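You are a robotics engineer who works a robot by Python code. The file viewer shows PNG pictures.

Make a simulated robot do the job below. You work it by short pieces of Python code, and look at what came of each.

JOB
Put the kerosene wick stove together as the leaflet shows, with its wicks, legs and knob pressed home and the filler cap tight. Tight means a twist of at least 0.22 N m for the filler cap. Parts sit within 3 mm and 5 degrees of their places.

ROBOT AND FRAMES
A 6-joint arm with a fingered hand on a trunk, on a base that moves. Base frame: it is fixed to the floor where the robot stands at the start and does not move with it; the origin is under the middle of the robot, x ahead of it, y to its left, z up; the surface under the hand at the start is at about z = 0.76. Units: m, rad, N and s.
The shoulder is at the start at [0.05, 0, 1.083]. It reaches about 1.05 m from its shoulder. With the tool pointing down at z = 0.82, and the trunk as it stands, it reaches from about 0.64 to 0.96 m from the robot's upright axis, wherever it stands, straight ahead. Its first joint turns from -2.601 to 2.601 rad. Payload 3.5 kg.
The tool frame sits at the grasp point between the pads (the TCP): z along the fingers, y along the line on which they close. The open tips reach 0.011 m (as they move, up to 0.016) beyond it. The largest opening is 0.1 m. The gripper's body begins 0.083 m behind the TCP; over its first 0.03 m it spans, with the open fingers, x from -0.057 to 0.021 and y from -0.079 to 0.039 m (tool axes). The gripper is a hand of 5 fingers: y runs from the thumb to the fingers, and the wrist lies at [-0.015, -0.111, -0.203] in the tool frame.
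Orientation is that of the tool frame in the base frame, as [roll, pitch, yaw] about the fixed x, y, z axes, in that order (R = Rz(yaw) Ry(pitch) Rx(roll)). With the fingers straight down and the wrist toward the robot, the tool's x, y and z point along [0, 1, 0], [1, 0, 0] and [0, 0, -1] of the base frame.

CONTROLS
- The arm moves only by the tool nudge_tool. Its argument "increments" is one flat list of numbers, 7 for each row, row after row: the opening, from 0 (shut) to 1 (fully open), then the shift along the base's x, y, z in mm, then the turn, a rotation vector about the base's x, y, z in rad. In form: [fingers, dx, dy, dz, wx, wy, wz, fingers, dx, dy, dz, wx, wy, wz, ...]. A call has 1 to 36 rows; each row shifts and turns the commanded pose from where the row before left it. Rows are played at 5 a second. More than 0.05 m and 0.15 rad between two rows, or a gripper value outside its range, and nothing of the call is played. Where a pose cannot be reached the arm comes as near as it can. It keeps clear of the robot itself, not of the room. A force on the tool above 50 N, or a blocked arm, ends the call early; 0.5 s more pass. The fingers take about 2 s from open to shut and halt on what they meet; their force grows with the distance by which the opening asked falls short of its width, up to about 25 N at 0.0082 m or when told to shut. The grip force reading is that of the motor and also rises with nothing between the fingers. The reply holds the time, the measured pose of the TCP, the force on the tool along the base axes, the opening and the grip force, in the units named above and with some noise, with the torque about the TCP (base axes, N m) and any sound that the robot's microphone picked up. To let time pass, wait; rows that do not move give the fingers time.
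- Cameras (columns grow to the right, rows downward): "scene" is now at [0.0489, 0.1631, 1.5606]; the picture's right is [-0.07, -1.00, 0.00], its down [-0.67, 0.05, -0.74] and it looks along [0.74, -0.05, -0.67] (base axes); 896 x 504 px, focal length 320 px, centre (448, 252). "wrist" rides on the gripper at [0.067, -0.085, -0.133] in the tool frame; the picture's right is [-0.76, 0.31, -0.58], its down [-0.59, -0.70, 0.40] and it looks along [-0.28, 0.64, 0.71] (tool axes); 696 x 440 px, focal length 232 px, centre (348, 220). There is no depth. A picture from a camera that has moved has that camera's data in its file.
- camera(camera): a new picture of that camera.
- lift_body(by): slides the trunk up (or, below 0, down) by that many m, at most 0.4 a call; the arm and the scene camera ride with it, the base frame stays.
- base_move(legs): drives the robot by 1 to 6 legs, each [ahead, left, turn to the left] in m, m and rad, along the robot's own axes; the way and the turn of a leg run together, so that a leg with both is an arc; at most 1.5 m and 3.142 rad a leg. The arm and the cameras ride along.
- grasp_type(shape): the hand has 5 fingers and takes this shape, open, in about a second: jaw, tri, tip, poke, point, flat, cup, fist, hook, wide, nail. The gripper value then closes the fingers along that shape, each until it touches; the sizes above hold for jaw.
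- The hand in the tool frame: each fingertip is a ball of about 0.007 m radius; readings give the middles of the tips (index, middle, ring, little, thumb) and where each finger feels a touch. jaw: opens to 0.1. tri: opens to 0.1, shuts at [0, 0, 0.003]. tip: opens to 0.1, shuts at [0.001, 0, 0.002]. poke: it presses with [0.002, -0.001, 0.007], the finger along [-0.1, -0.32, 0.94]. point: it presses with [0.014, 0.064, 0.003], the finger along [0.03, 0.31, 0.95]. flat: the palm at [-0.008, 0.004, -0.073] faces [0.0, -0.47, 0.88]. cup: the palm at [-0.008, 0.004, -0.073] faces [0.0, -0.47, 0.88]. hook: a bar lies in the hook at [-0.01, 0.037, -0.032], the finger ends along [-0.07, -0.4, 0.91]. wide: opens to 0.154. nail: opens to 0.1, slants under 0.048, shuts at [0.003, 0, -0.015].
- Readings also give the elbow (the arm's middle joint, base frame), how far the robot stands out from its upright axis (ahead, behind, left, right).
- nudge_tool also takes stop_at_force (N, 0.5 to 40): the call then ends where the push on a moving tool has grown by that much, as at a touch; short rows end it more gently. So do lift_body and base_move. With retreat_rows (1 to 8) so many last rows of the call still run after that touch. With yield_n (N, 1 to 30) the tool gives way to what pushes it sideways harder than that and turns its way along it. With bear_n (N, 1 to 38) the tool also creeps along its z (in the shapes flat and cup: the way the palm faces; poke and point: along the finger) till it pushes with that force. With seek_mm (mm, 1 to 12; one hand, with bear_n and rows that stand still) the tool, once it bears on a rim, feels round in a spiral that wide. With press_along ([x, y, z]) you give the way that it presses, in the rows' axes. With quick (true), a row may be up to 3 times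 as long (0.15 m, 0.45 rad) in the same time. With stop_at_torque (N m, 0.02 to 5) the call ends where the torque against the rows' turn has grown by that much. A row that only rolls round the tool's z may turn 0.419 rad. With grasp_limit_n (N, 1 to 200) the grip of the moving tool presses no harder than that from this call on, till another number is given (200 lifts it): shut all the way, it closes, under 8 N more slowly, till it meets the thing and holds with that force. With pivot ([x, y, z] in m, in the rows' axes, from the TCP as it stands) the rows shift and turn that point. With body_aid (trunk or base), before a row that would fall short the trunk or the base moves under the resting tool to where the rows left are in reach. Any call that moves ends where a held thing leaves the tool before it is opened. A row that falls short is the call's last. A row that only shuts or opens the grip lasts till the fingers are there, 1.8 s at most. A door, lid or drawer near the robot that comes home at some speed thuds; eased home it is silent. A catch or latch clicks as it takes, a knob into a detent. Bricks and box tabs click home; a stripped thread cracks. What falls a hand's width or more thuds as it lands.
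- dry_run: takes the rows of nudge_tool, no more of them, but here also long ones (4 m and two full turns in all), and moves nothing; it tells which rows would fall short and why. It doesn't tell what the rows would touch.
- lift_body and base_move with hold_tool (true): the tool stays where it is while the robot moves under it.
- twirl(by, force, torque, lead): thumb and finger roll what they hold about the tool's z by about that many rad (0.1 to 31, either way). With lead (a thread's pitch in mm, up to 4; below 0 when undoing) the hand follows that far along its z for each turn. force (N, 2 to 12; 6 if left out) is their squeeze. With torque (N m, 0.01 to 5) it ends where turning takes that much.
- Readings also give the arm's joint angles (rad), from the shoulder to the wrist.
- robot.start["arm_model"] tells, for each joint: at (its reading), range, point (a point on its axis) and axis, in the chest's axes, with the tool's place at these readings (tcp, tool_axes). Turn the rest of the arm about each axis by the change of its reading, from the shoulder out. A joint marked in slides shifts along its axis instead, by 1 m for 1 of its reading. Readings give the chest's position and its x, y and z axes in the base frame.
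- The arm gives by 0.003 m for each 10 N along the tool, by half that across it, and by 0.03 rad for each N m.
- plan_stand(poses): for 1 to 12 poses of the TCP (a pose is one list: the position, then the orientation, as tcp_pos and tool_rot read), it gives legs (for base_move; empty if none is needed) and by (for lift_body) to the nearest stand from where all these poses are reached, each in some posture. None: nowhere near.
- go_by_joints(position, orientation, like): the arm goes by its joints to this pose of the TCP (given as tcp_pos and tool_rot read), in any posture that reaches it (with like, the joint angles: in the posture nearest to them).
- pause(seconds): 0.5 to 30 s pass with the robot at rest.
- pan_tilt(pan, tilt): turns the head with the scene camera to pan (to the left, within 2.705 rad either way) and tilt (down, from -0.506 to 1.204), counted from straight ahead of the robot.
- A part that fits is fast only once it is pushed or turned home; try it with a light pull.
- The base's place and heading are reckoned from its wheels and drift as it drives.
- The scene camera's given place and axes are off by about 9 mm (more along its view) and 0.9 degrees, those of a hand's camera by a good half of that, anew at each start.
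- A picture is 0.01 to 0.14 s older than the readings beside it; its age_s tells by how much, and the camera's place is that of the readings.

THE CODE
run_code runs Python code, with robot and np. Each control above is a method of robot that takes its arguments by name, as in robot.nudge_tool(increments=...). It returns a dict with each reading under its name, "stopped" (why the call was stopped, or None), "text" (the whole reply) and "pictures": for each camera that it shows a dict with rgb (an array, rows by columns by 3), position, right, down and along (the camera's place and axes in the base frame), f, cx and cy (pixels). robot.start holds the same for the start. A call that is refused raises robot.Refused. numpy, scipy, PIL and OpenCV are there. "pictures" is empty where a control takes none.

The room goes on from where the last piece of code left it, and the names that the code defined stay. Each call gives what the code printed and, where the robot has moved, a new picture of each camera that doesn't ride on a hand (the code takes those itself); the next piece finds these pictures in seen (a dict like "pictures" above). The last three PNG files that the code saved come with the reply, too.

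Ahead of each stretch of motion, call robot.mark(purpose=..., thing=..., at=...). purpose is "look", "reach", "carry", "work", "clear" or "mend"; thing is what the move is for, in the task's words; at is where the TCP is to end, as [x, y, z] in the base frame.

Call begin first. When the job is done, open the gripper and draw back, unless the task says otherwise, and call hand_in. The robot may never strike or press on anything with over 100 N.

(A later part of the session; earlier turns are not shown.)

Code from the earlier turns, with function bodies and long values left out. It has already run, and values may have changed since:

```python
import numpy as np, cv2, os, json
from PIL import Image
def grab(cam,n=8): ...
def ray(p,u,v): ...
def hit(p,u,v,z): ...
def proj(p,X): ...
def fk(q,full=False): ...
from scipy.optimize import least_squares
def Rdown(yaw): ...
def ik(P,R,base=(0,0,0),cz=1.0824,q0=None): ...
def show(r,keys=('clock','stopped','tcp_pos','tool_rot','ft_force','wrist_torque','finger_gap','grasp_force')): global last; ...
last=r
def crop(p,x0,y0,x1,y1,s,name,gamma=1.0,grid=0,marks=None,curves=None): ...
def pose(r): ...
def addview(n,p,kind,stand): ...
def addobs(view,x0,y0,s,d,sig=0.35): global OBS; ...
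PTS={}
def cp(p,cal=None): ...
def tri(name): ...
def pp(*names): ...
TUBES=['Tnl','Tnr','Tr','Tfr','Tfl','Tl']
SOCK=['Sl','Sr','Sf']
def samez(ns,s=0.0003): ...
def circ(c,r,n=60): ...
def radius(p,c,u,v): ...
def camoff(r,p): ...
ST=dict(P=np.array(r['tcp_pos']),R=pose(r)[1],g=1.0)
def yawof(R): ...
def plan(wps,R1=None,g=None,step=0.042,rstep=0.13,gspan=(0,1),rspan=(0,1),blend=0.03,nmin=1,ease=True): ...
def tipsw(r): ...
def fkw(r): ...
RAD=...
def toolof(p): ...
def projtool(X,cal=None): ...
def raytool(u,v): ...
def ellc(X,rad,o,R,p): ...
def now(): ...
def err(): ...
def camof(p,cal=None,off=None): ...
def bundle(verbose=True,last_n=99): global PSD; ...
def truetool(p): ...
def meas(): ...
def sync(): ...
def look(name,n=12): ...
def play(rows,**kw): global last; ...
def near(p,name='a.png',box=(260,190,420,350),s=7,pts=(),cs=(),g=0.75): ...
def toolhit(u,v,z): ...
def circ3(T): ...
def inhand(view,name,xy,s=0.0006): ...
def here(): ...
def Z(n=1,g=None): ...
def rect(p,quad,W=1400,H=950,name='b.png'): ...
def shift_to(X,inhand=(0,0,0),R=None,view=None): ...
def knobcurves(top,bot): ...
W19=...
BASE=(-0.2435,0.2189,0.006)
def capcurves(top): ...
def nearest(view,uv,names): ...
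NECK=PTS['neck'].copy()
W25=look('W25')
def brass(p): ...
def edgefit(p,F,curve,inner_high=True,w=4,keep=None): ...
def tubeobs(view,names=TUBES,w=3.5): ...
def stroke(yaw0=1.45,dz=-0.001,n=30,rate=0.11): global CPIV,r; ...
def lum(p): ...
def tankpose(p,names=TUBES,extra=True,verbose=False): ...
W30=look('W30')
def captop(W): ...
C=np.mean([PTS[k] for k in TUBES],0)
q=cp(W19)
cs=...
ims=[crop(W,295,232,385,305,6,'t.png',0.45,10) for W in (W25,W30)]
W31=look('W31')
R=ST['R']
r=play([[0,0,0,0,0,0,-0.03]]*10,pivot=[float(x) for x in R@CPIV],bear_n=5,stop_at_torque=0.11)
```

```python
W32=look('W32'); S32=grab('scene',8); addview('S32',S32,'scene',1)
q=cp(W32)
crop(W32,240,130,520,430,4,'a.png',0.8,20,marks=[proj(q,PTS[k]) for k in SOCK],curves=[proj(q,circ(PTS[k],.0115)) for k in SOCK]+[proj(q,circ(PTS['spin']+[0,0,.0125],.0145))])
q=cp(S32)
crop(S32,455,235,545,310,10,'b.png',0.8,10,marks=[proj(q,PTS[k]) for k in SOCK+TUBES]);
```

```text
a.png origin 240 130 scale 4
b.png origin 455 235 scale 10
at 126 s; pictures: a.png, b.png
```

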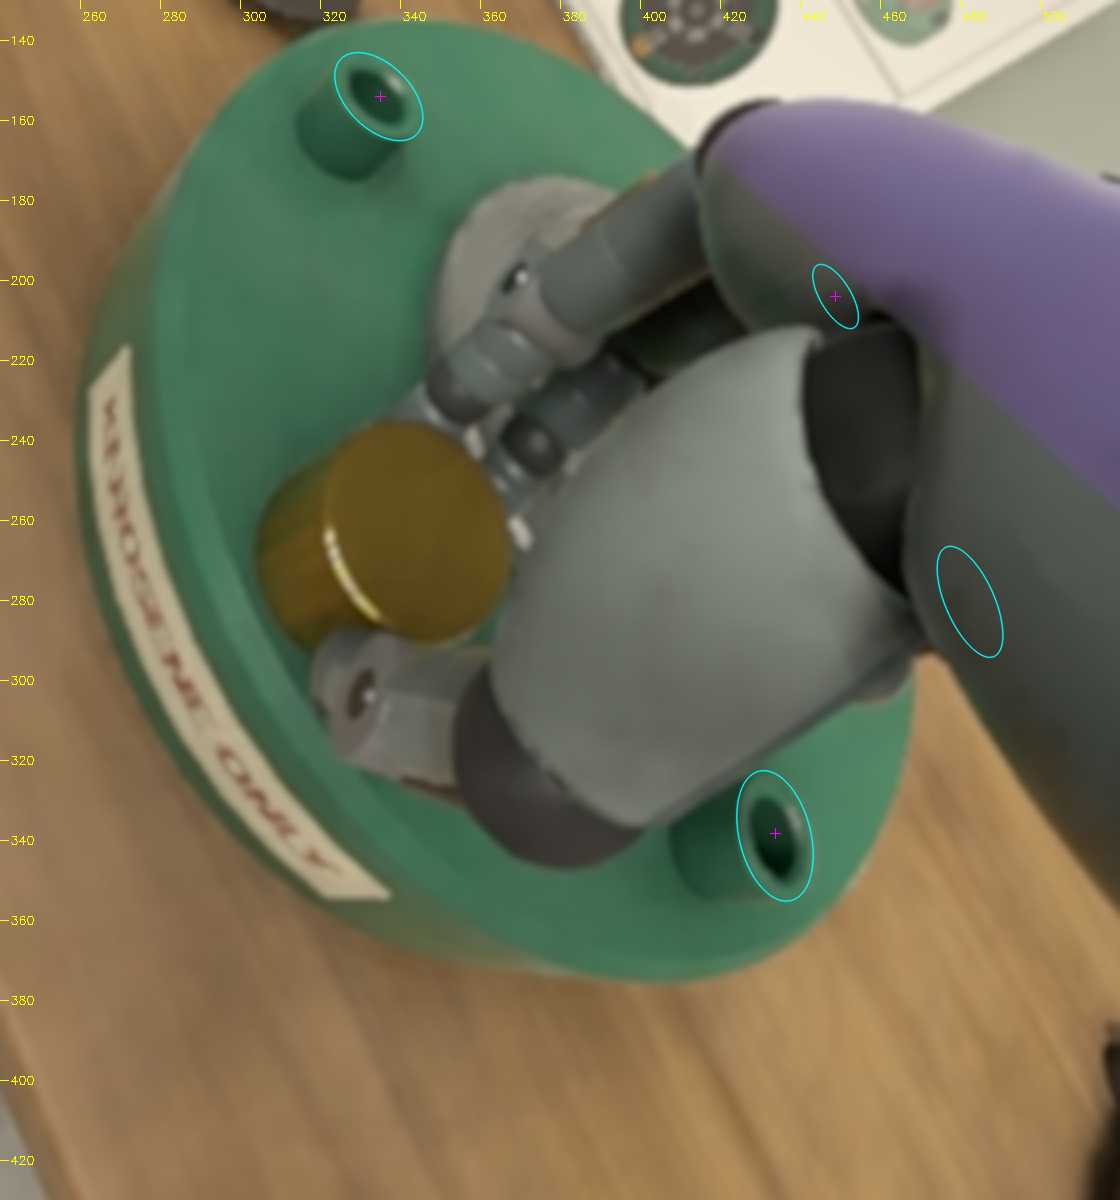

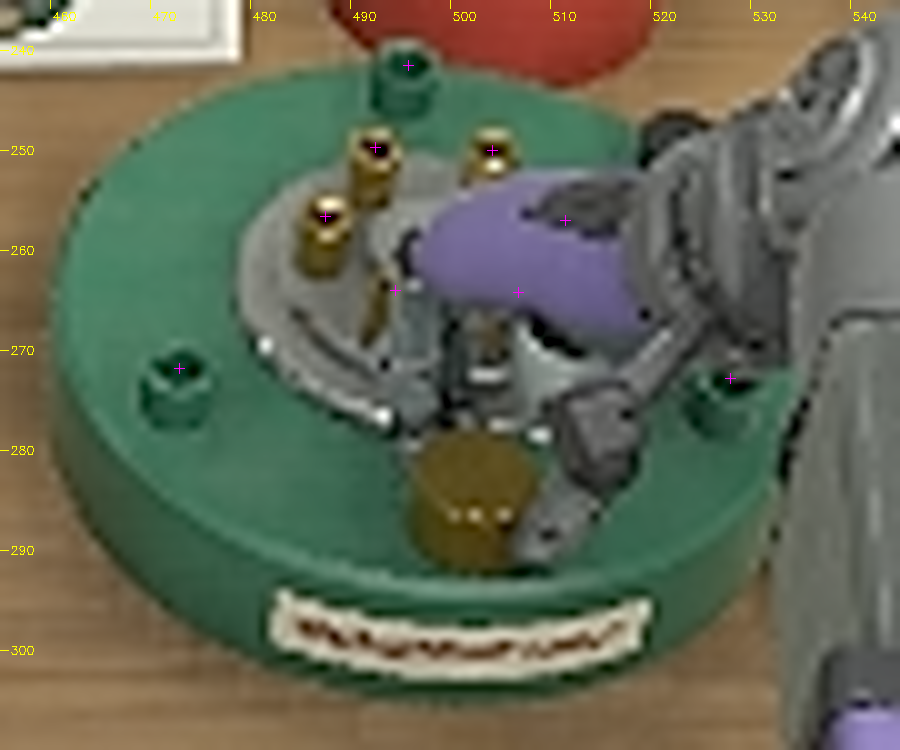

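```python
sync(); R=ST['R']
r=play([[0,0.2,-0.5,0,0,0,-0.03]]*3+[[0,0,0,0,0,0,-0.03]]+Z(1),pivot=[float(x) for x in R@CPIV],bear_n=5,stop_at_torque=0.09)
def toolhitx(u,v,x):
    o,d=raytool(u,v); return o+d*(x-o[0])/d[0]
for nm,(u,v) in dict(dip=(341,231),pip8=(362,202),pip8b=(370,192),mid8=(395,178),mcp=(418,163),mcp2=(432,155),back=(470,160),pip_open48=(373,187),pip_open100=(383,178)).items(): print(nm,[(toolhitx(u,v,x)*1000).round(0)[1:].tolist() for x in(0.008,0.012,0.016)])
for nm,(u,v) in dict(thumb_ip=(328,306),th2=(345,314),th3=(378,332)).items(): print(nm,[(toolhitx(u,v,x)*1000).round(0)[1:].tolist() for x in(-0.004,0,0.006)])
```

```text
t=127.6 n=5 P [451.  153.8 837.9] yaw 0.380 err [-0.2 -0.2 -0.2] [-1. -4. -3.] F [-0.1, -2.6, 6.0] T [-0.01, 0.03, 0.2] gap 0.0249 grip 22.0 
     touch : [[0.0091, 0.0144, 0.0043], [-0.0053, 0.0108, 0.0025], None, None, [0.0003, -0.0207, 0.0032]]
dip [[34.0, 15.0], [25.0, 4.0], [17.0, -7.0]]
pip8 [[59.0, -2.0], [49.0, -12.0], [38.0, -21.0]]
pip8b [[67.0, -10.0], [56.0, -19.0], [45.0, -28.0]]
mid8 [[59.0, -41.0], [48.0, -48.0], [38.0, -54.0]]
mcp [[56.0, -63.0], [46.0, -68.0], [35.0, -73.0]]
mcp2 [[53.0, -74.0], [43.0, -78.0], [33.0, -83.0]]
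back [[21.0, -98.0], [13.0, -100.0], [6.0, -103.0]]
pip_open48 [[73.0, -12.0], [61.0, -20.0], [50.0, -29.0]]
pip_open100 [[75.0, -23.0], [63.0, -31.0], [52.0, -39.0]]
thumb_ip [[-27.0, 10.0], [-31.0, 1.0], [-36.0, -11.0]]
th2 [[-36.0, -15.0], [-39.0, -22.0], [-43.0, -32.0]]
th3 [[-48.0, -47.0], [-50.0, -52.0], [-53.0, -59.0]]
at 128 s; pictures: scene
```

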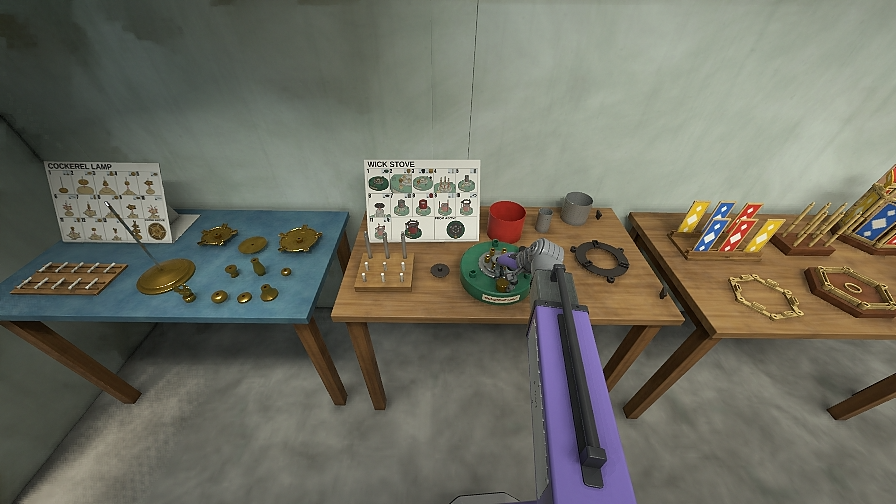

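```python
print(last['text'])
W33=look('W33'); S33=grab('scene',8); addview('S33',S33,'scene',1)
q=cp(W33)
crop(W33,240,120,520,420,4,'a.png',0.8,20,marks=[proj(q,PTS[k]) for k in SOCK],curves=[proj(q,circ(PTS[k],.0115)) for k in SOCK])
ims=[crop(W,295,225,385,305,6,'t.png',0.5,10) for W in (W31,W32,W33)]; os.remove('t.png'); Image.fromarray(np.hstack(ims)).save('b.png')
q=cp(S33)
crop(S33,455,235,545,310,10,'c.png',0.8,10,marks=[proj(q,PTS[k]) for k in SOCK+TUBES]);
```

```text
clock: 127.6
tcp_pos: [0.4511, 0.1538, 0.8375]
tool_rot: [3.137, 0.003, 1.951]
ft_force: [-0.1, -2.6, 6.0]
wrist_torque: [-0.01, 0.03, 0.2]
finger_gap: 0.0249
grasp_force: 22.0
shape: tri
fingertips: [[0.0098, 0.0196, 0.0037], [-0.0094, 0.0148, 0.0028], [-0.0233, -0.0188, -0.0543], [-0.0317, -0.0177, -0.0629], [-0.0006, -0.0243, 0.003]]
touch: [[0.0091, 0.0144, 0.0043], [-0.0053, 0.0108, 0.0025], -, -, [0.0003, -0.0207, 0.0032]]
joint angles: [0.222, 1.496, 0.0, 0.079, 0.422, -0.977, -0.742]
elbow: [0.2546, 0.1207, 1.0487]
joints allow a turn about the tool's z of: [2.793, -1.92]
trunk travel left (down, up): [-0.578, 0.132]
robot x, y, heading: [-0.2441, 0.2173, 0.007]
stands out: [0.747, 0.349, 0.315, 0.315]
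chest position: [-0.2416, 0.217, 1.0831]
chest axes: [[1.0, 0.006, -0.0003], [-0.006, 1.0, -0.0002], [0.0003, 0.0002, 1.0]]
head pan, tilt: [-0.073, 0.737]
a.png origin 240 120 scale 4
t.png origin 295 225 scale 6
t.png origin 295 225 scale 6
t.png origin 295 225 scale 6
c.png origin 455 235 scale 10
at 128 s; pictures: a.png, b.png, c.png
```

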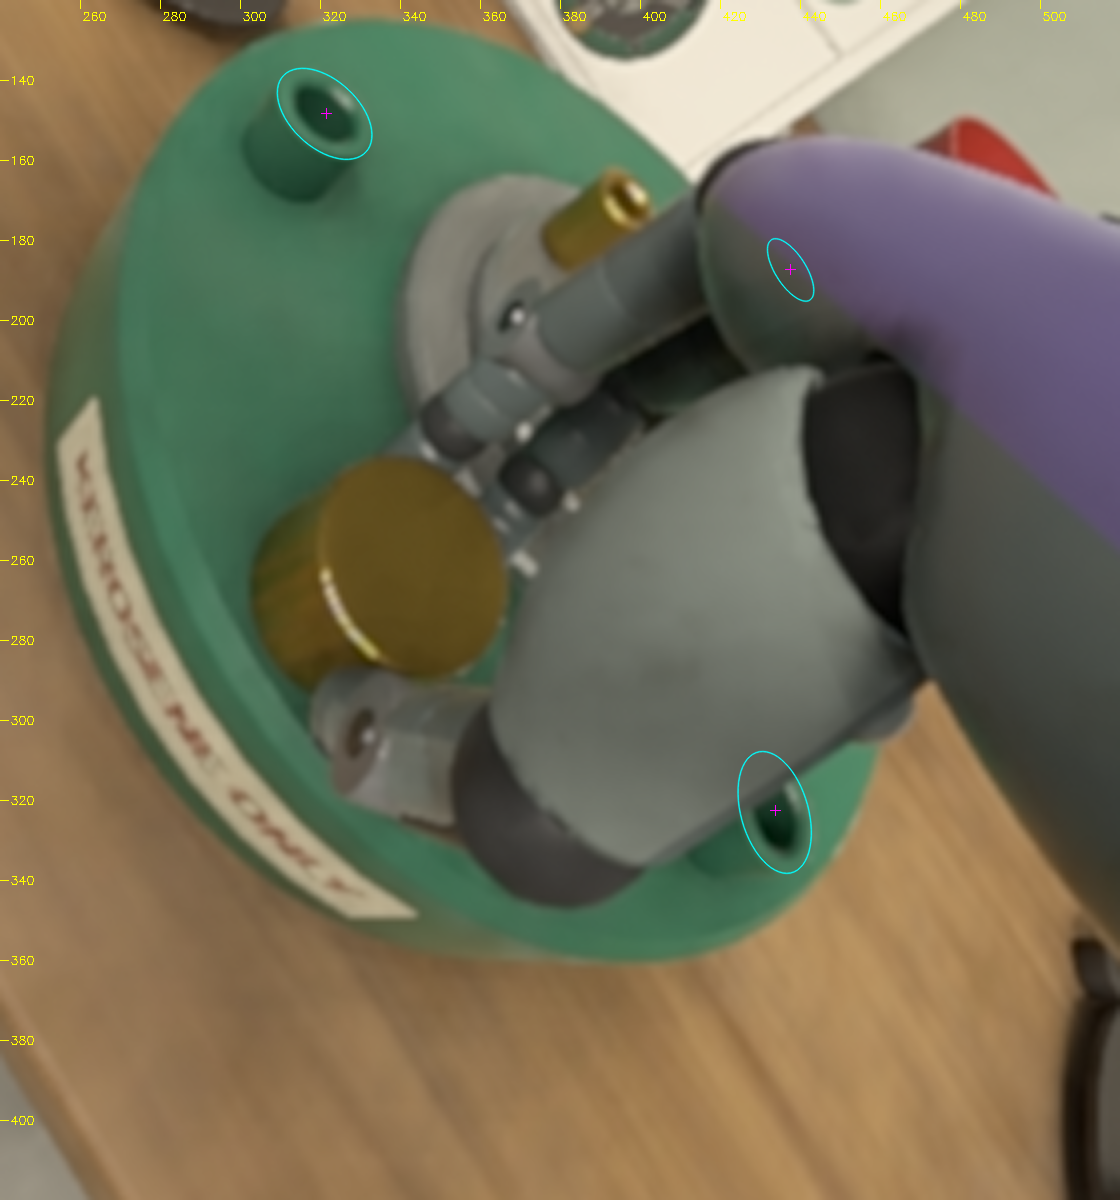

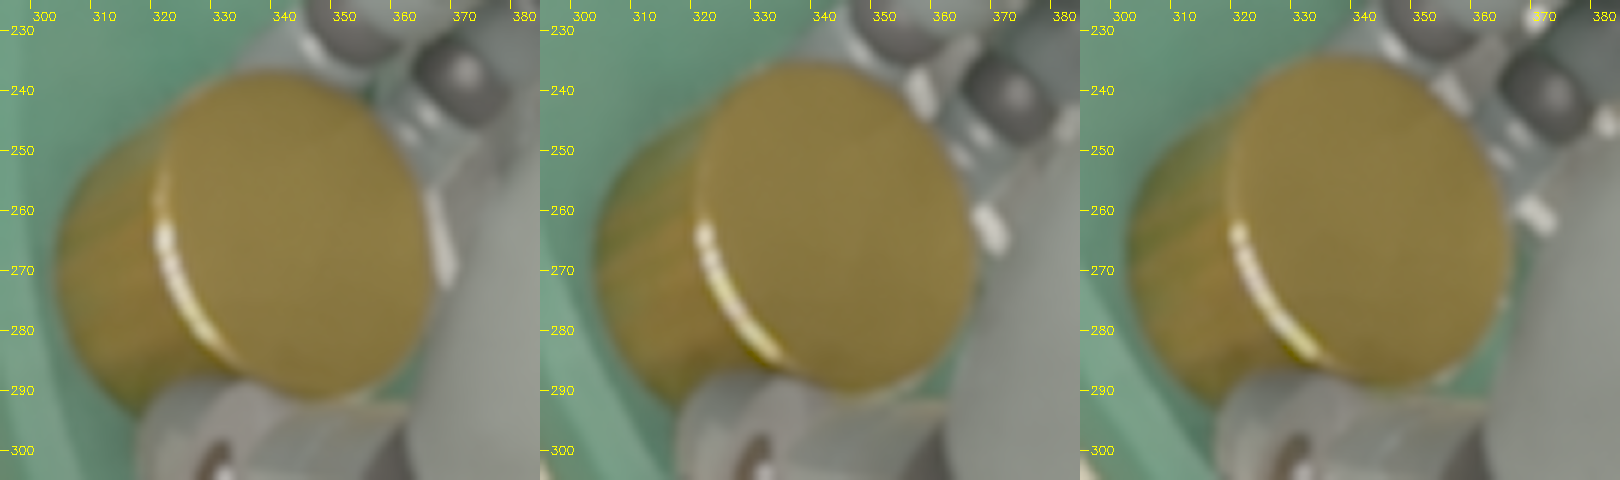

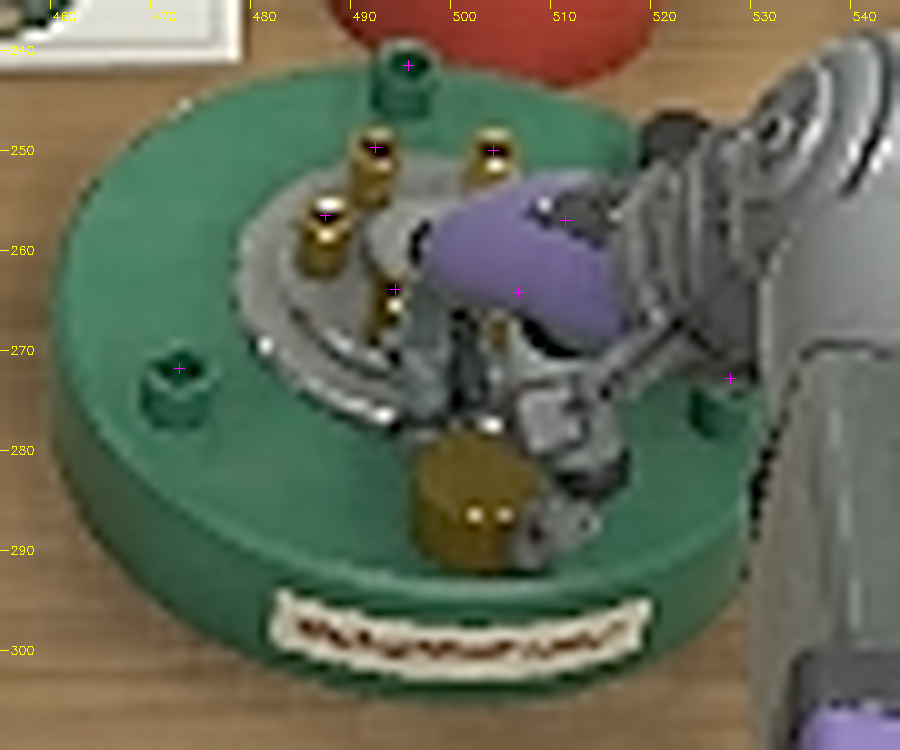

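```python
sync(); R=ST['R']; c=R.T@(NECK-ST['P']); print(c*1000, toolhit(342.6,262,-0.008)*1000); CPIV=np.array([0.005,-0.0025,0.004])
r=play([[0,0,0,0,0,0,-0.04]]*8,pivot=[float(x) for x in R@CPIV],bear_n=5,stop_at_torque=0.13,grasp_limit_n=200); print(r['fingertips'])
W34=look('W34')
ims=[crop(W,295,225,385,305,6,'t.png',0.5,10) for W in (W33,W34)]; os.remove('t.png'); Image.fromarray(np.hstack(ims)).save('b.png')
```

```text
[ 6.03727614 -2.30644683  3.38339529] [ 6.3516183  -4.38817998 -8.        ]
t=130.3 n=8 P [448.9 150.4 838.9] yaw 0.154 err [-2.1 -3.5  1.1] [ 0.  4. 94.] F [-0.5, -5.3, 2.7] T [0.02, -0.04, 0.24] gap 0.0223 grip 25.4 STOP stopped in row 8: the torque grew by the amount asked; the commanded pose is now the measured one
     touch : [[0.0087, 0.0163, 0.0041], [-0.007, 0.0103, 0.0033], None, None, [0.0045, -0.0215, 0.0027]]
     stopped in row 8 : the torque grew by the amount asked; the commanded pose is now the measured one
[[0.0081, 0.0197, 0.0038], [-0.0091, 0.0123, 0.0036], [-0.0233, -0.0188, -0.0543], [-0.0317, -0.0177, -0.0629], [0.0034, -0.0249, 0.003]]
t.png origin 295 225 scale 6
t.png origin 295 225 scale 6
at 130 s; pictures: scene, b.png
```

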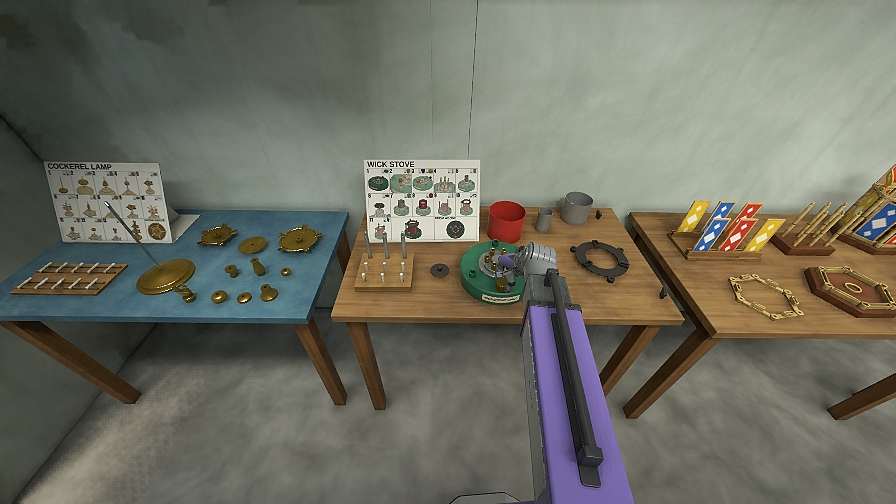

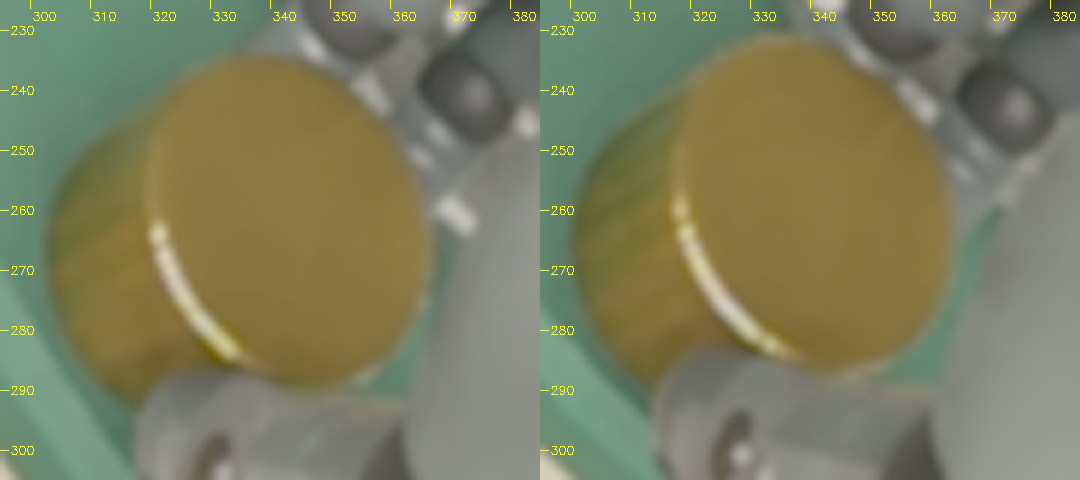

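```python
sync(); d=(NECK-ST['R']@np.array([-0.002,-0.0015,0])-ST['P'])*1000
r=play(Z(1,0.56)+[[0.56,d[0],d[1],2.0,0,0,0.0]]+Z(1,0.56)); 
W35=look('W35'); c=W35['R'].T@(NECK-W35['P']); print(c*1000)
near(W35,'a.png',box=(280,220,385,320),s=8,pts=['neck'],cs=[([*NECK[:2],0.845],.019)],g=0.55);
```

```text
t=133.1 n=3 P [449.3 162.3 840.2] yaw 0.150 err [ 1.6  1.5 -0.8] [-1. -1. -4.] F [-0.9, 0.5, 0.3] T [0.0, -0.01, -0.02] gap 0.0588 grip 0.1 
[-3.20030879 -3.25129648  5.71394709]
a.png origin 280 220 scale 8
at 133 s; pictures: scene, a.png
```

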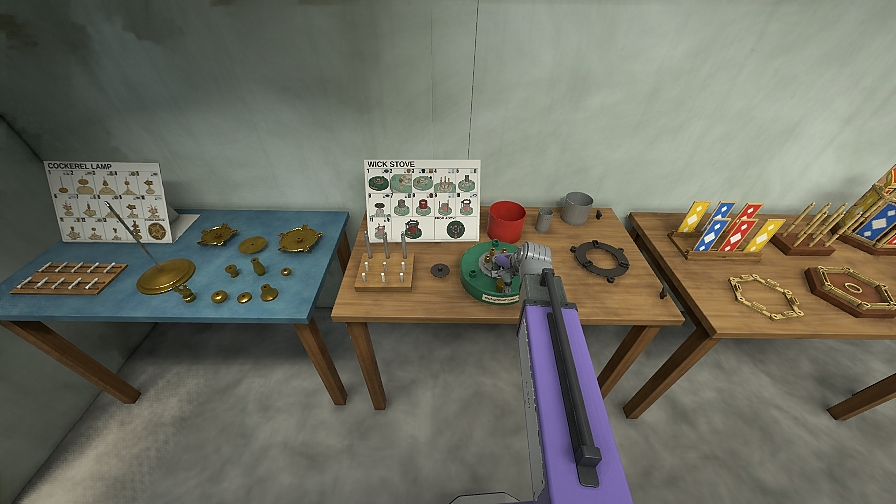

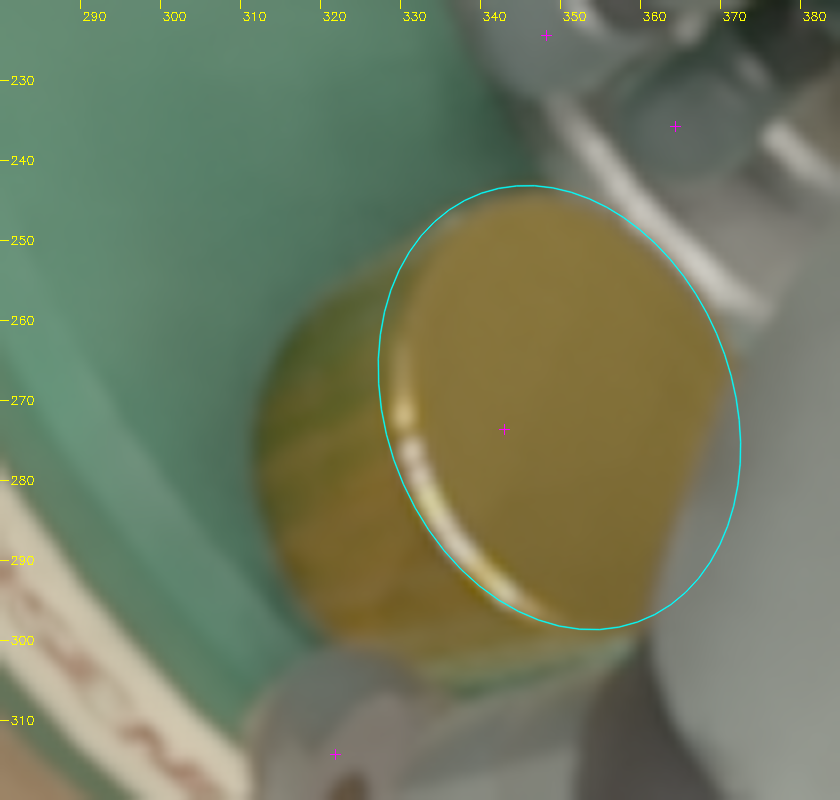

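```python
d=ST['R']@np.array([-0.002,-0.0012,0])*1000
r=play([[0.5,d[0],d[1],0,0,0,0]]+Z(2,0),grasp_limit_n=200); print(circ3(r['touch']), circ3(np.array(r['fingertips'])[[0,1,4]]))
sync(); R=ST['R']; c=0.5*(circ3(r['touch'])[0]+circ3(np.array(r['fingertips'])[[0,1,4]])[0]); c=0.5*(c+(R.T@(NECK-ST['P']))[:2]); print(c)
CPIV=np.array([c[0],c[1],0.004])
r=play([[0,0,0,0,0,0,-0.035]]*14,pivot=[float(x) for x in R@CPIV],bear_n=5,stop_at_torque=0.30); print(r['fingertips'])
```

```text
t=135.1 n=3 P [445.5 160.3 840.1] yaw 0.153 err [-1.4  1.7 -0.8] [-3. -0. -0.] F [-4.7, -0.6, 0.1] T [-0.04, -0.05, 0.08] gap 0.0305 grip 25.1 
     mean force : [-2.09, -0.37, 0.19]
     touch : [[0.0044, 0.016, 0.0032], [-0.0088, 0.0172, 0.0044], None, None, [-0.0002, -0.0186, 0.0012]]
(array([-0.00375649, -0.00052139]), np.float64(0.018425110798066066)) (array([ 0.00034066, -0.00080764]), np.float64(0.02339686586945785))
[-1.77967914e-03  7.69968747e-05]
t=138.6 n=14 P [447.7 157.9 839. ] yaw -0.339 err [ 2.2 -2.5 -1.1] [ 0. -6. -2.] F [-2.3, -4.9, 4.7] T [-0.03, 0.0, 0.31] gap 0.0264 grip 24.9 
     touch : [[0.007, 0.0168, 0.003], [-0.0065, 0.0164, 0.0053], None, None, [-0.0046, -0.0197, 0.0025]]
[[0.0066, 0.021, 0.0033], [-0.0086, 0.02, 0.0049], [-0.0226, -0.0188, -0.0548], [-0.0322, -0.0168, -0.0624], [-0.0058, -0.0239, 0.001]]
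at 139 s; pictures: scene
```

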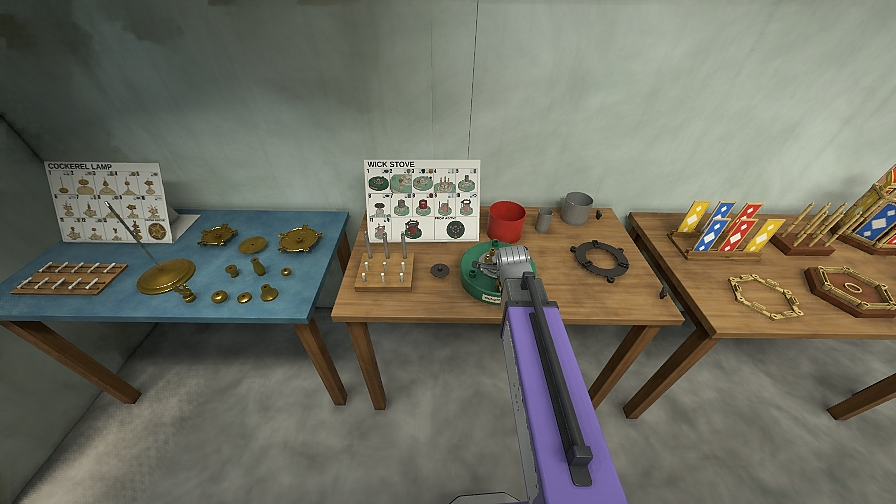

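```python
pp('w1','w2','w3','w4','w5','w6')
for k in('w4','w5','w6'):
    print(k,[(y,round(ik(PTS[k]+[0,0,dz],Rdown(y),BASE)[0][3],3),round(ik(PTS[k]+[0,0,dz],Rdown(y),BASE)[1],4)) for y in(-0.6,-0.75) for dz in(-0.005,0.09)])
robot.mark(purpose='clear',thing='filler cap',at=[0.447,0.158,0.885])
sync(); P0=ST['P'].copy(); rows=Z(1,0.55); ST['g']=0.55
r=play(rows+plan([P0+[0,0,0.04]],step=0.025))
W36=look('W36'); near(W36,'a.png',box=(260,215,380,330),s=7,pts=['neck'],cs=[([*NECK[:2],0.845],.019)],g=0.6)
robot.mark(purpose='reach',thing='wick 1',at=[0.522,0.467,0.815])
tgt=PTS['w1']+[0,0,0.028]
r=play(plan([[0.48,0.3,0.90],tgt+[0,-0.02,0.03],tgt],Rdown(0.1),g=0.26,blend=0.08))
W37=look('W37')
crop(W37,0,0,696,440,2,'b.png',0.8,50,marks=[proj(cp(W37),PTS[k]) for k in PTS if (PTS[k]-W37['position'])@W37['along']>0.02])
near(W37,'c.png',box=(280,215,390,315),s=10,pts=['w1'],cs=[('w1',.005)],g=0.8);
```

```text
w1 [522.3 466.6 819.5] +- [1.3 0.9 1.7]
w2 [525.2 526.4 819.5] +- [1.3 1.1 1.7]
w3 [528.5 586.5 819.4] +- [1.4 1.4 1.7]
w4 [572.  463.8 819.4] +- [1.5 0.9 1.7]
w5 [575.2 523.8 819.4] +- [1.6 1.1 1.7]
w6 [578.4 583.9 819.4] +- [1.6 1.4 1.7]
w4 [(-0.6, np.float64(0.25), np.float64(0.0)), (-0.6, np.float64(0.247), np.float64(0.0)), (-0.75, np.float64(0.263), np.float64(0.0)), (-0.75, np.float64(0.261), np.float64(0.0))]
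w5 [(-0.6, np.float64(0.279), np.float64(0.0)), (-0.6, np.float64(0.276), np.float64(0.0)), (-0.75, np.float64(0.293), np.float64(0.0)), (-0.75, np.float64(0.291), np.float64(0.0))]
w6 [(-0.6, np.float64(0.311), np.float64(0.0)), (-0.6, np.float64(0.309), np.float64(0.0)), (-0.75, np.float64(0.326), np.float64(0.0)), (-0.75, np.float64(0.324), np.float64(0.0))]
t=140.9 n=3 P [449.6 159.6 877.9] yaw -0.338 err [ 1.9  1.8 -1.1] [-2.  1.  1.] F [-0.3, 0.3, 0.3] T [-0.02, -0.02, -0.02] gap 0.0577 grip 0.0 
a.png origin 260 215 scale 7
t=143.8 n=10 P [524.4 467.1 845.5] yaw 0.090 err [ 2.   0.6 -2. ] [ -2.   5. -10.] F [-0.1, 0.1, -0.8] T [-0.02, 0.0, 0.0] gap 0.0264 grip 0.1 
b.png origin 0 0 scale 2
c.png origin 280 215 scale 10
at 144 s; pictures: scene, a.png, b.png, c.png
```

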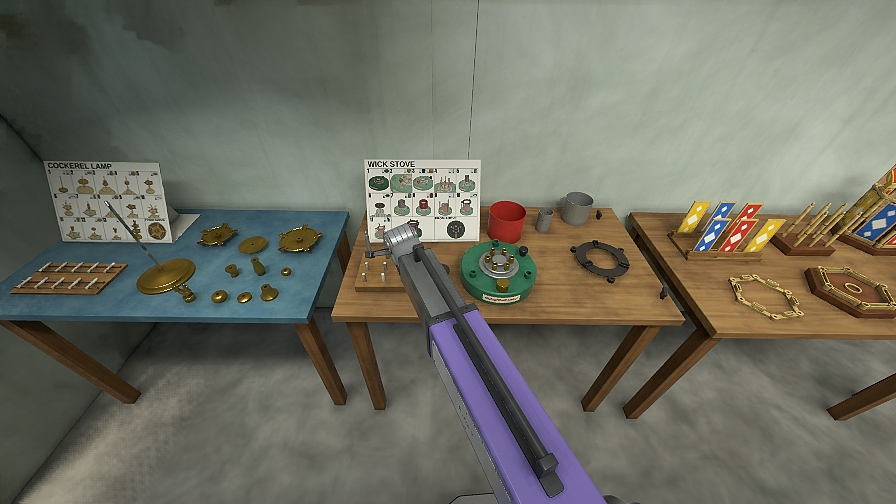

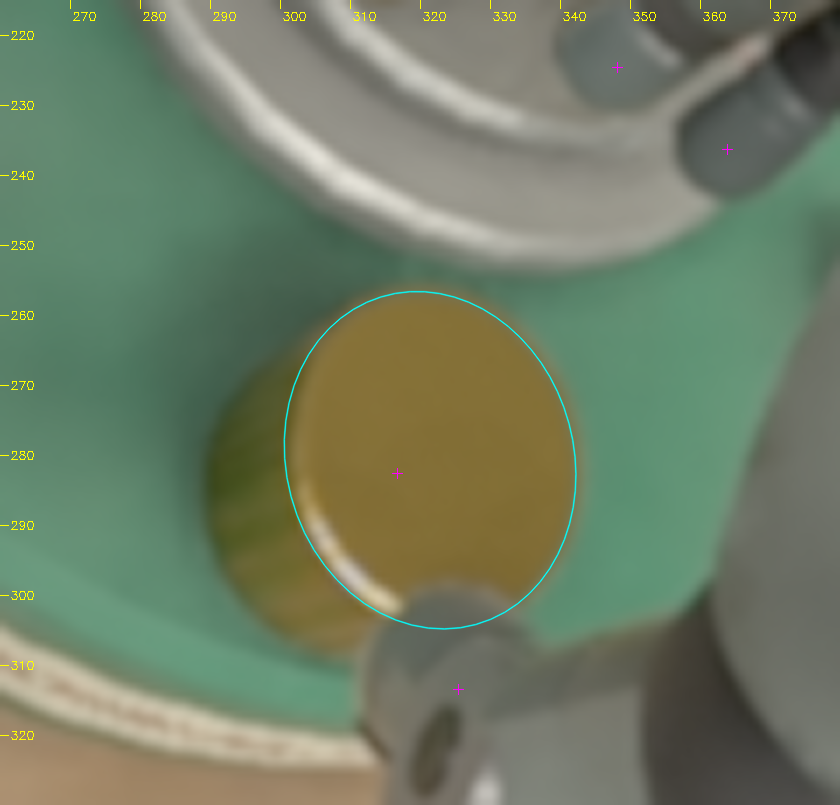

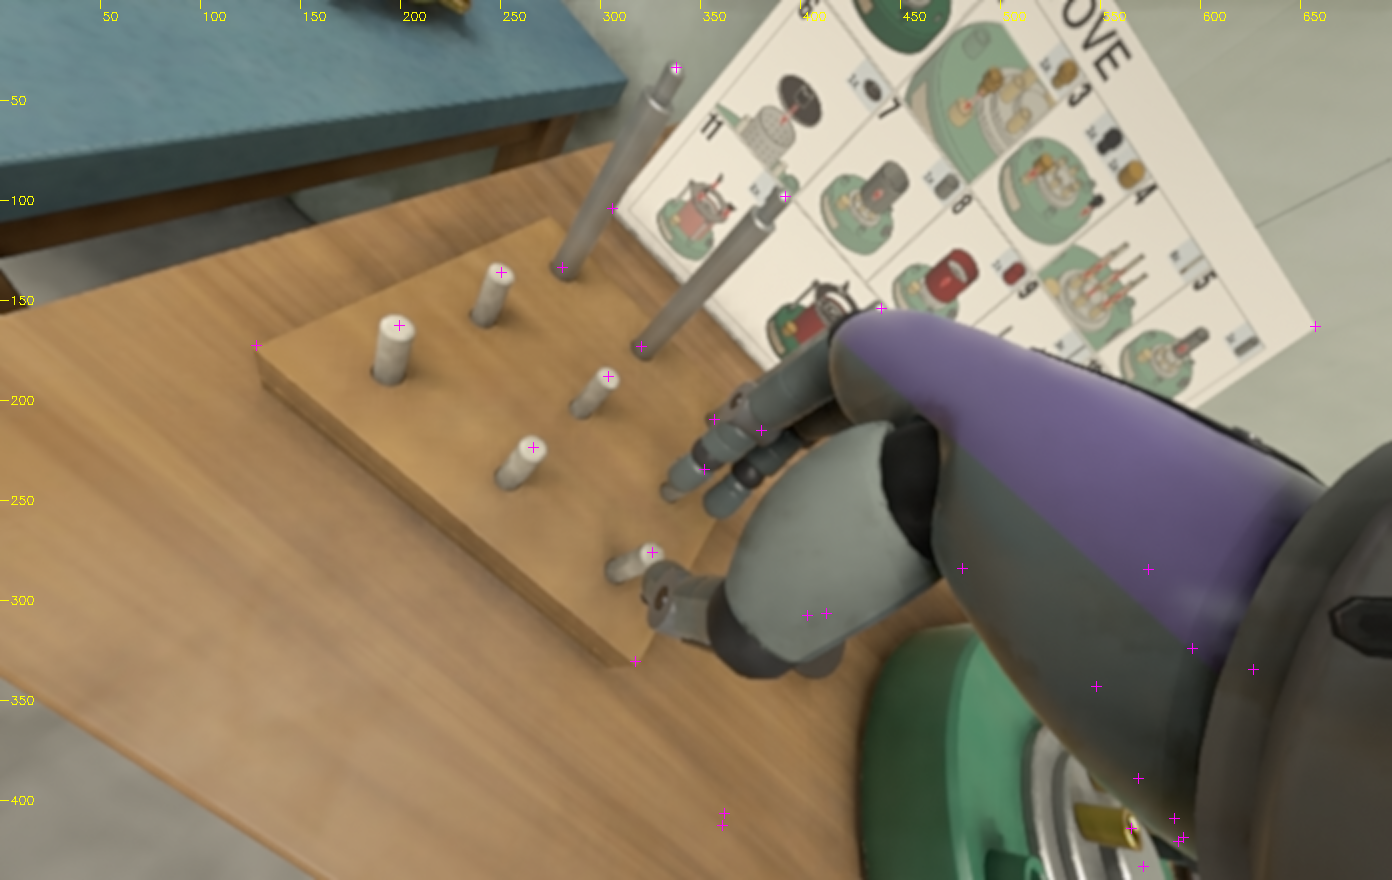

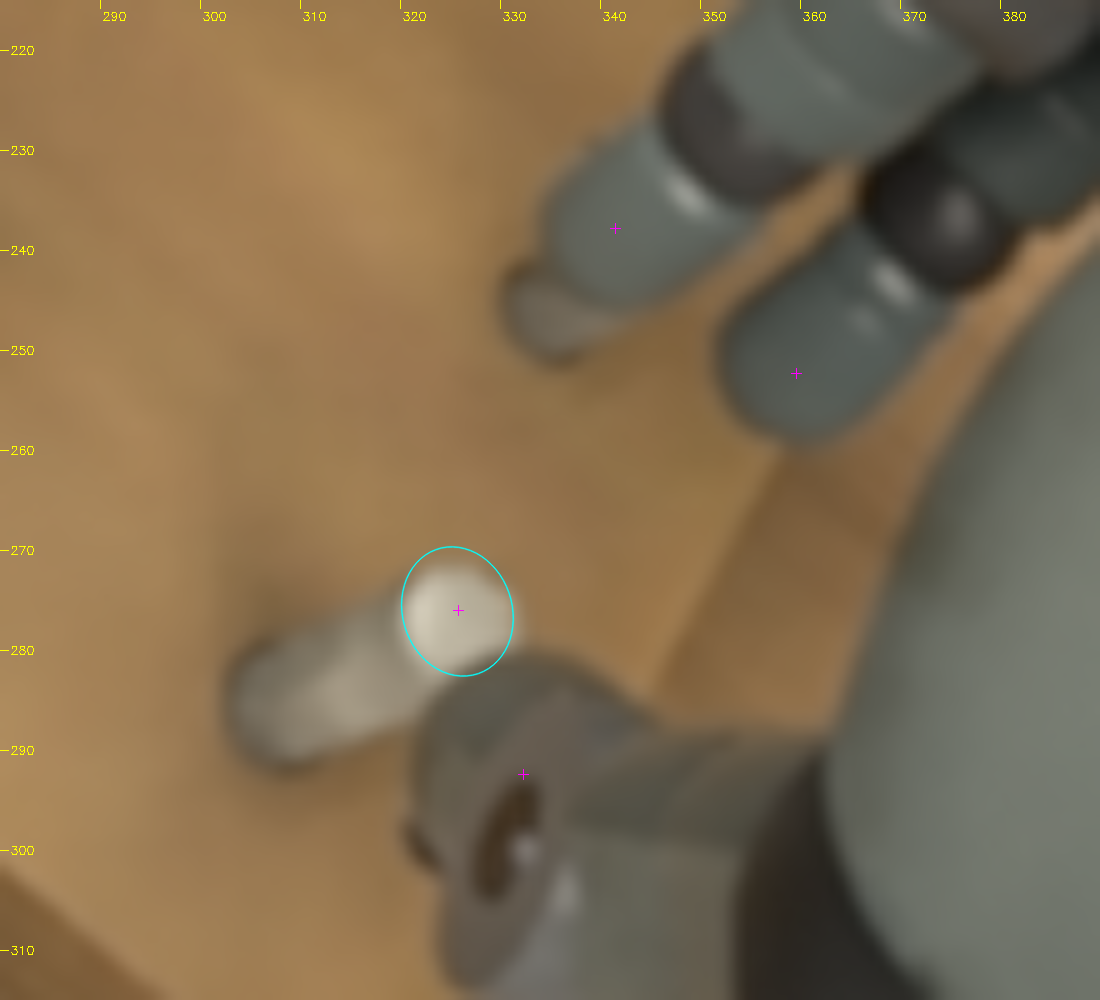

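```python
crop(W37,170,20,450,300,4,'a.png',0.9,10)
rect(W37,[proj(cp(W37),PTS[k]) for k in('ltl','ltr','lbr','lbl')])
```

```text
a.png origin 170 20 scale 4
at 144 s; pictures: a.png, b.png
```

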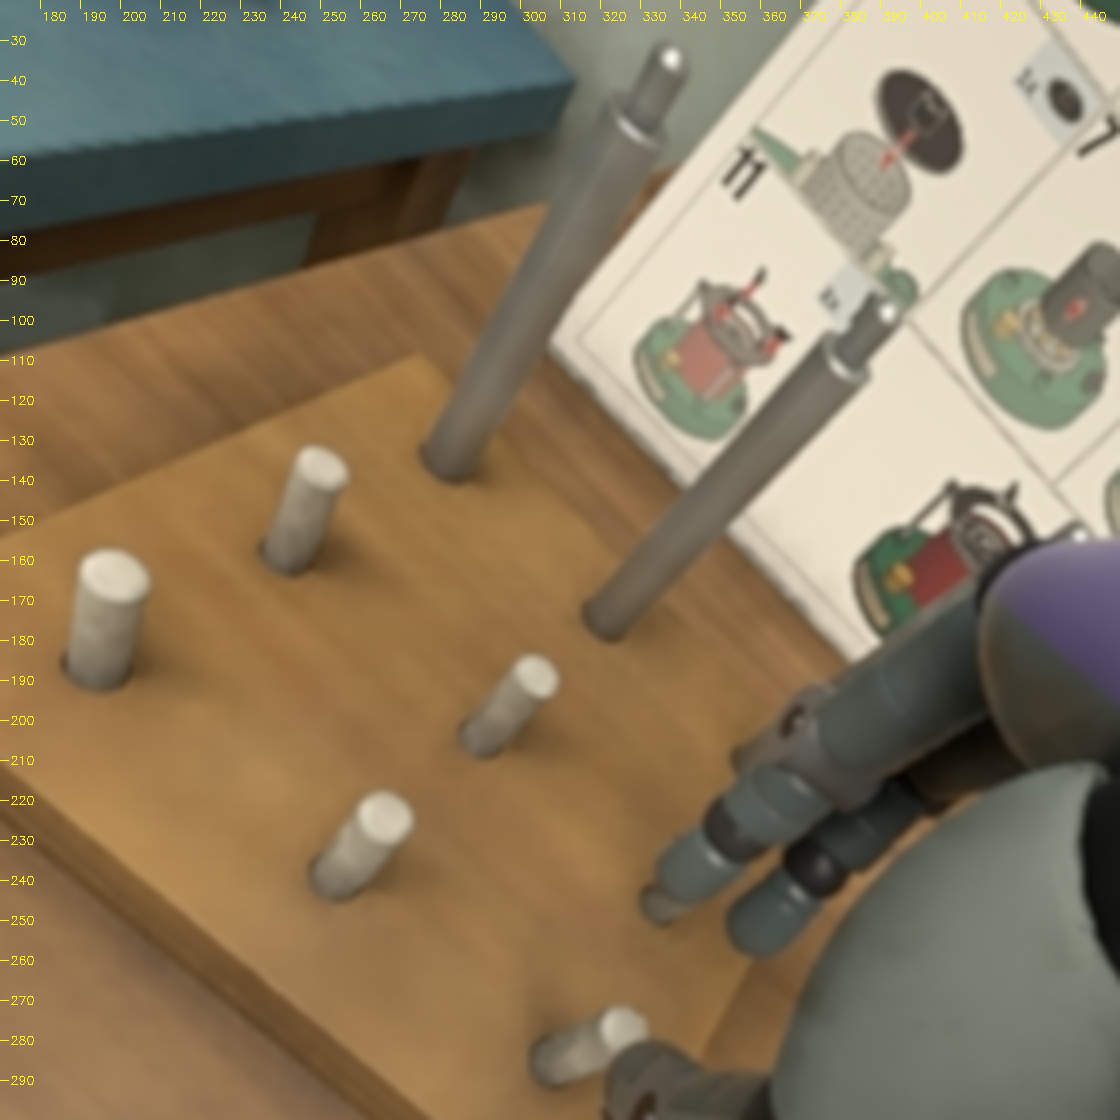

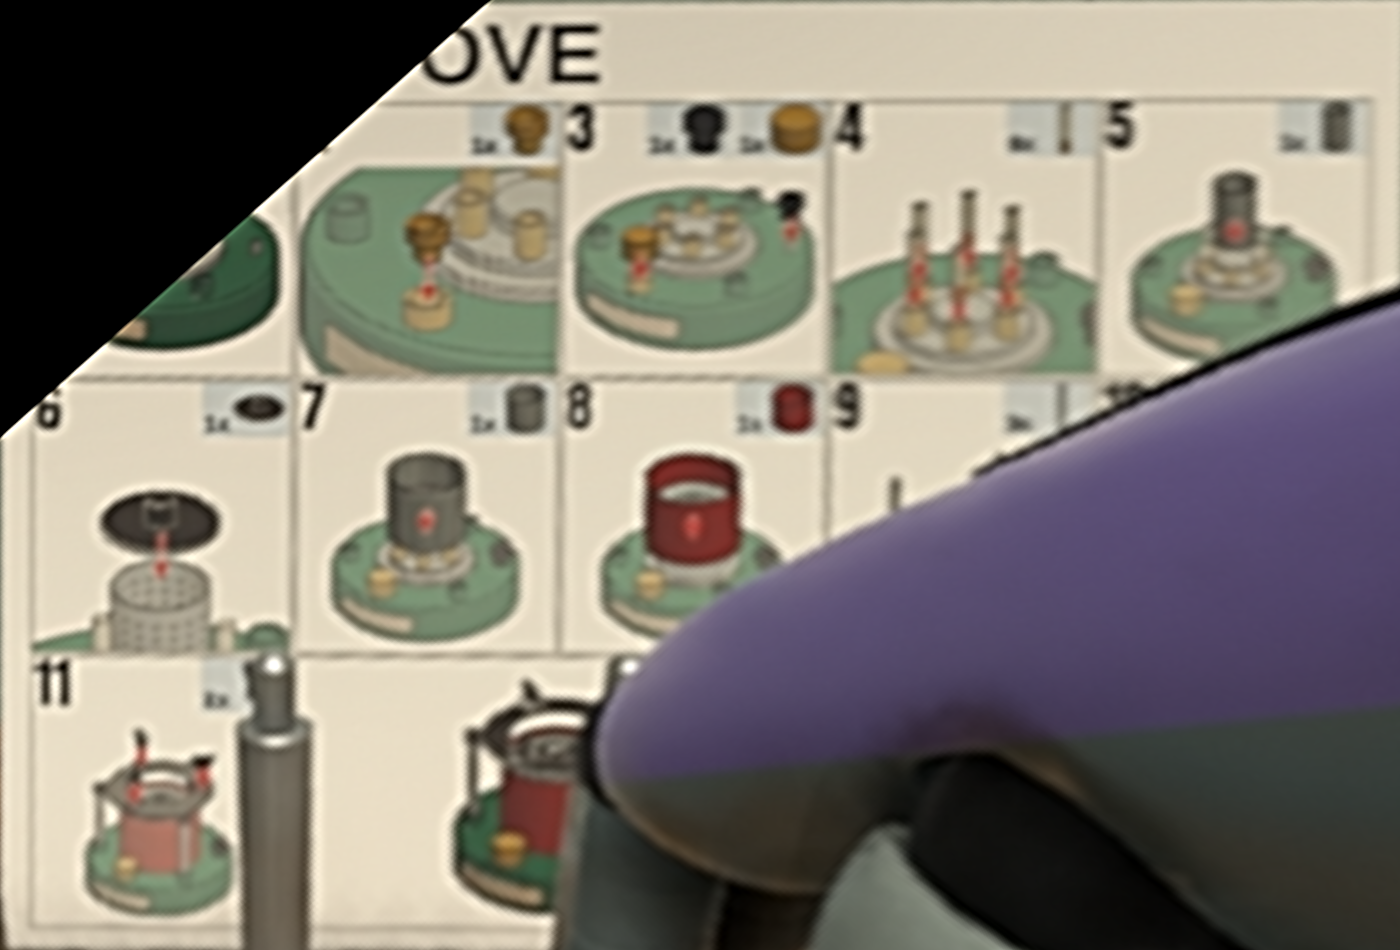

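```python
addobs('W37',170,20,4,dict(w3=(114,576),w6=(321,469),w2=(385,817),w5=(536,677),L3=(671,58),L2=(887,308),B3=(449,460),B2=(607,619)),0.45)
addobs('W37',280,215,10,dict(w1=(459,623)),0.35)
addobs('W37',0,0,2,dict(ltr=(1318,328),Rnr=(634,662),Tl=(1133,827)),0.8)
WICKS=['w1','w2','w3','w4','w5','w6']
for k in WICKS: RAD[k]=.005
bundle(last_n=1); pp(*WICKS,'L1','L2','L3','B1','B2','B3')
sync(); Rg=Rdown(0.1); tgt=shift_to(PTS['w1'],(0,0.0005,-0.006),Rg,W37)
r=play(plan([tgt+[0,0,0.018],tgt],Rg,g=0.24,step=0.015))
W38=look('W38'); near(W38,'a.png',box=(300,225,385,305),s=11,pts=['w1'],cs=[('w1',.005)],g=0.8); print(W38['R'].T@(PTS['w1']-W38['P'])*1000, r['fingertips'])
```

```text
wrist [ 2.9  2.4  5.1  7.3 -5.8 -5.5] sd [0.7 0.6 1.  1.8 1.7 1.4]
scene [  3.5  -1.1   4.1  -0.5  11.  -12.8] stand {0: [-1.4, 4.0, 2.7], 1: [0.0, 0.0, 0.0]}
W37 rms 0.34 off [ 0.3 -0.   0.1  1.   0.1 -0.2] []
w1 [521.7 466.3 819.9] +- [0.9 0.7 1.5]
w2 [524.7 526.1 819.8] +- [1.  0.8 1.5]
w3 [527.8 586.  819.8] +- [1.  1.  1.5]
w4 [571.2 463.6 819.8] +- [1.2 0.8 1.5]
w5 [574.2 523.3 819.8] +- [1.1 0.8 1.5]
w6 [577.4 583.3 819.8] +- [1.2 1.  1.5]
L1 [630.3 460.3 903.1] +- [1.5 0.8 1.4]
L2 [634.1 520.6 903.1] +- [1.4 0.8 1.4]
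L3 [636.6 580.1 903.1] +- [1.5 1.  1.4]
B1 [632.8 461.4 788.3] +- [1.8 1.2 1.9]
B2 [635.3 520.4 788.8] +- [1.6 0.9 1.8]
B3 [638.9 580.5 788.5] +- [1.7 1.1 1.9]
t=144.9 n=4 P [521.4 466.3 813. ] yaw 0.106 err [ 0.5  0.2 -0.9] [ 4. -2.  6.] F [0.3, 0.1, 0.8] T [-0.01, 0.0, 0.02] gap 0.0247 grip 0.1 
a.png origin 300 225 scale 11
[-0.09618039  0.28609313 -6.85182563] [[0.0094, 0.0186, 0.0043], [-0.0088, 0.0188, 0.0046], [-0.0243, -0.0169, -0.0396], [-0.0331, -0.016, -0.0485], [0.0006, -0.0196, 0.0029]]
at 145 s; pictures: scene, a.png
```

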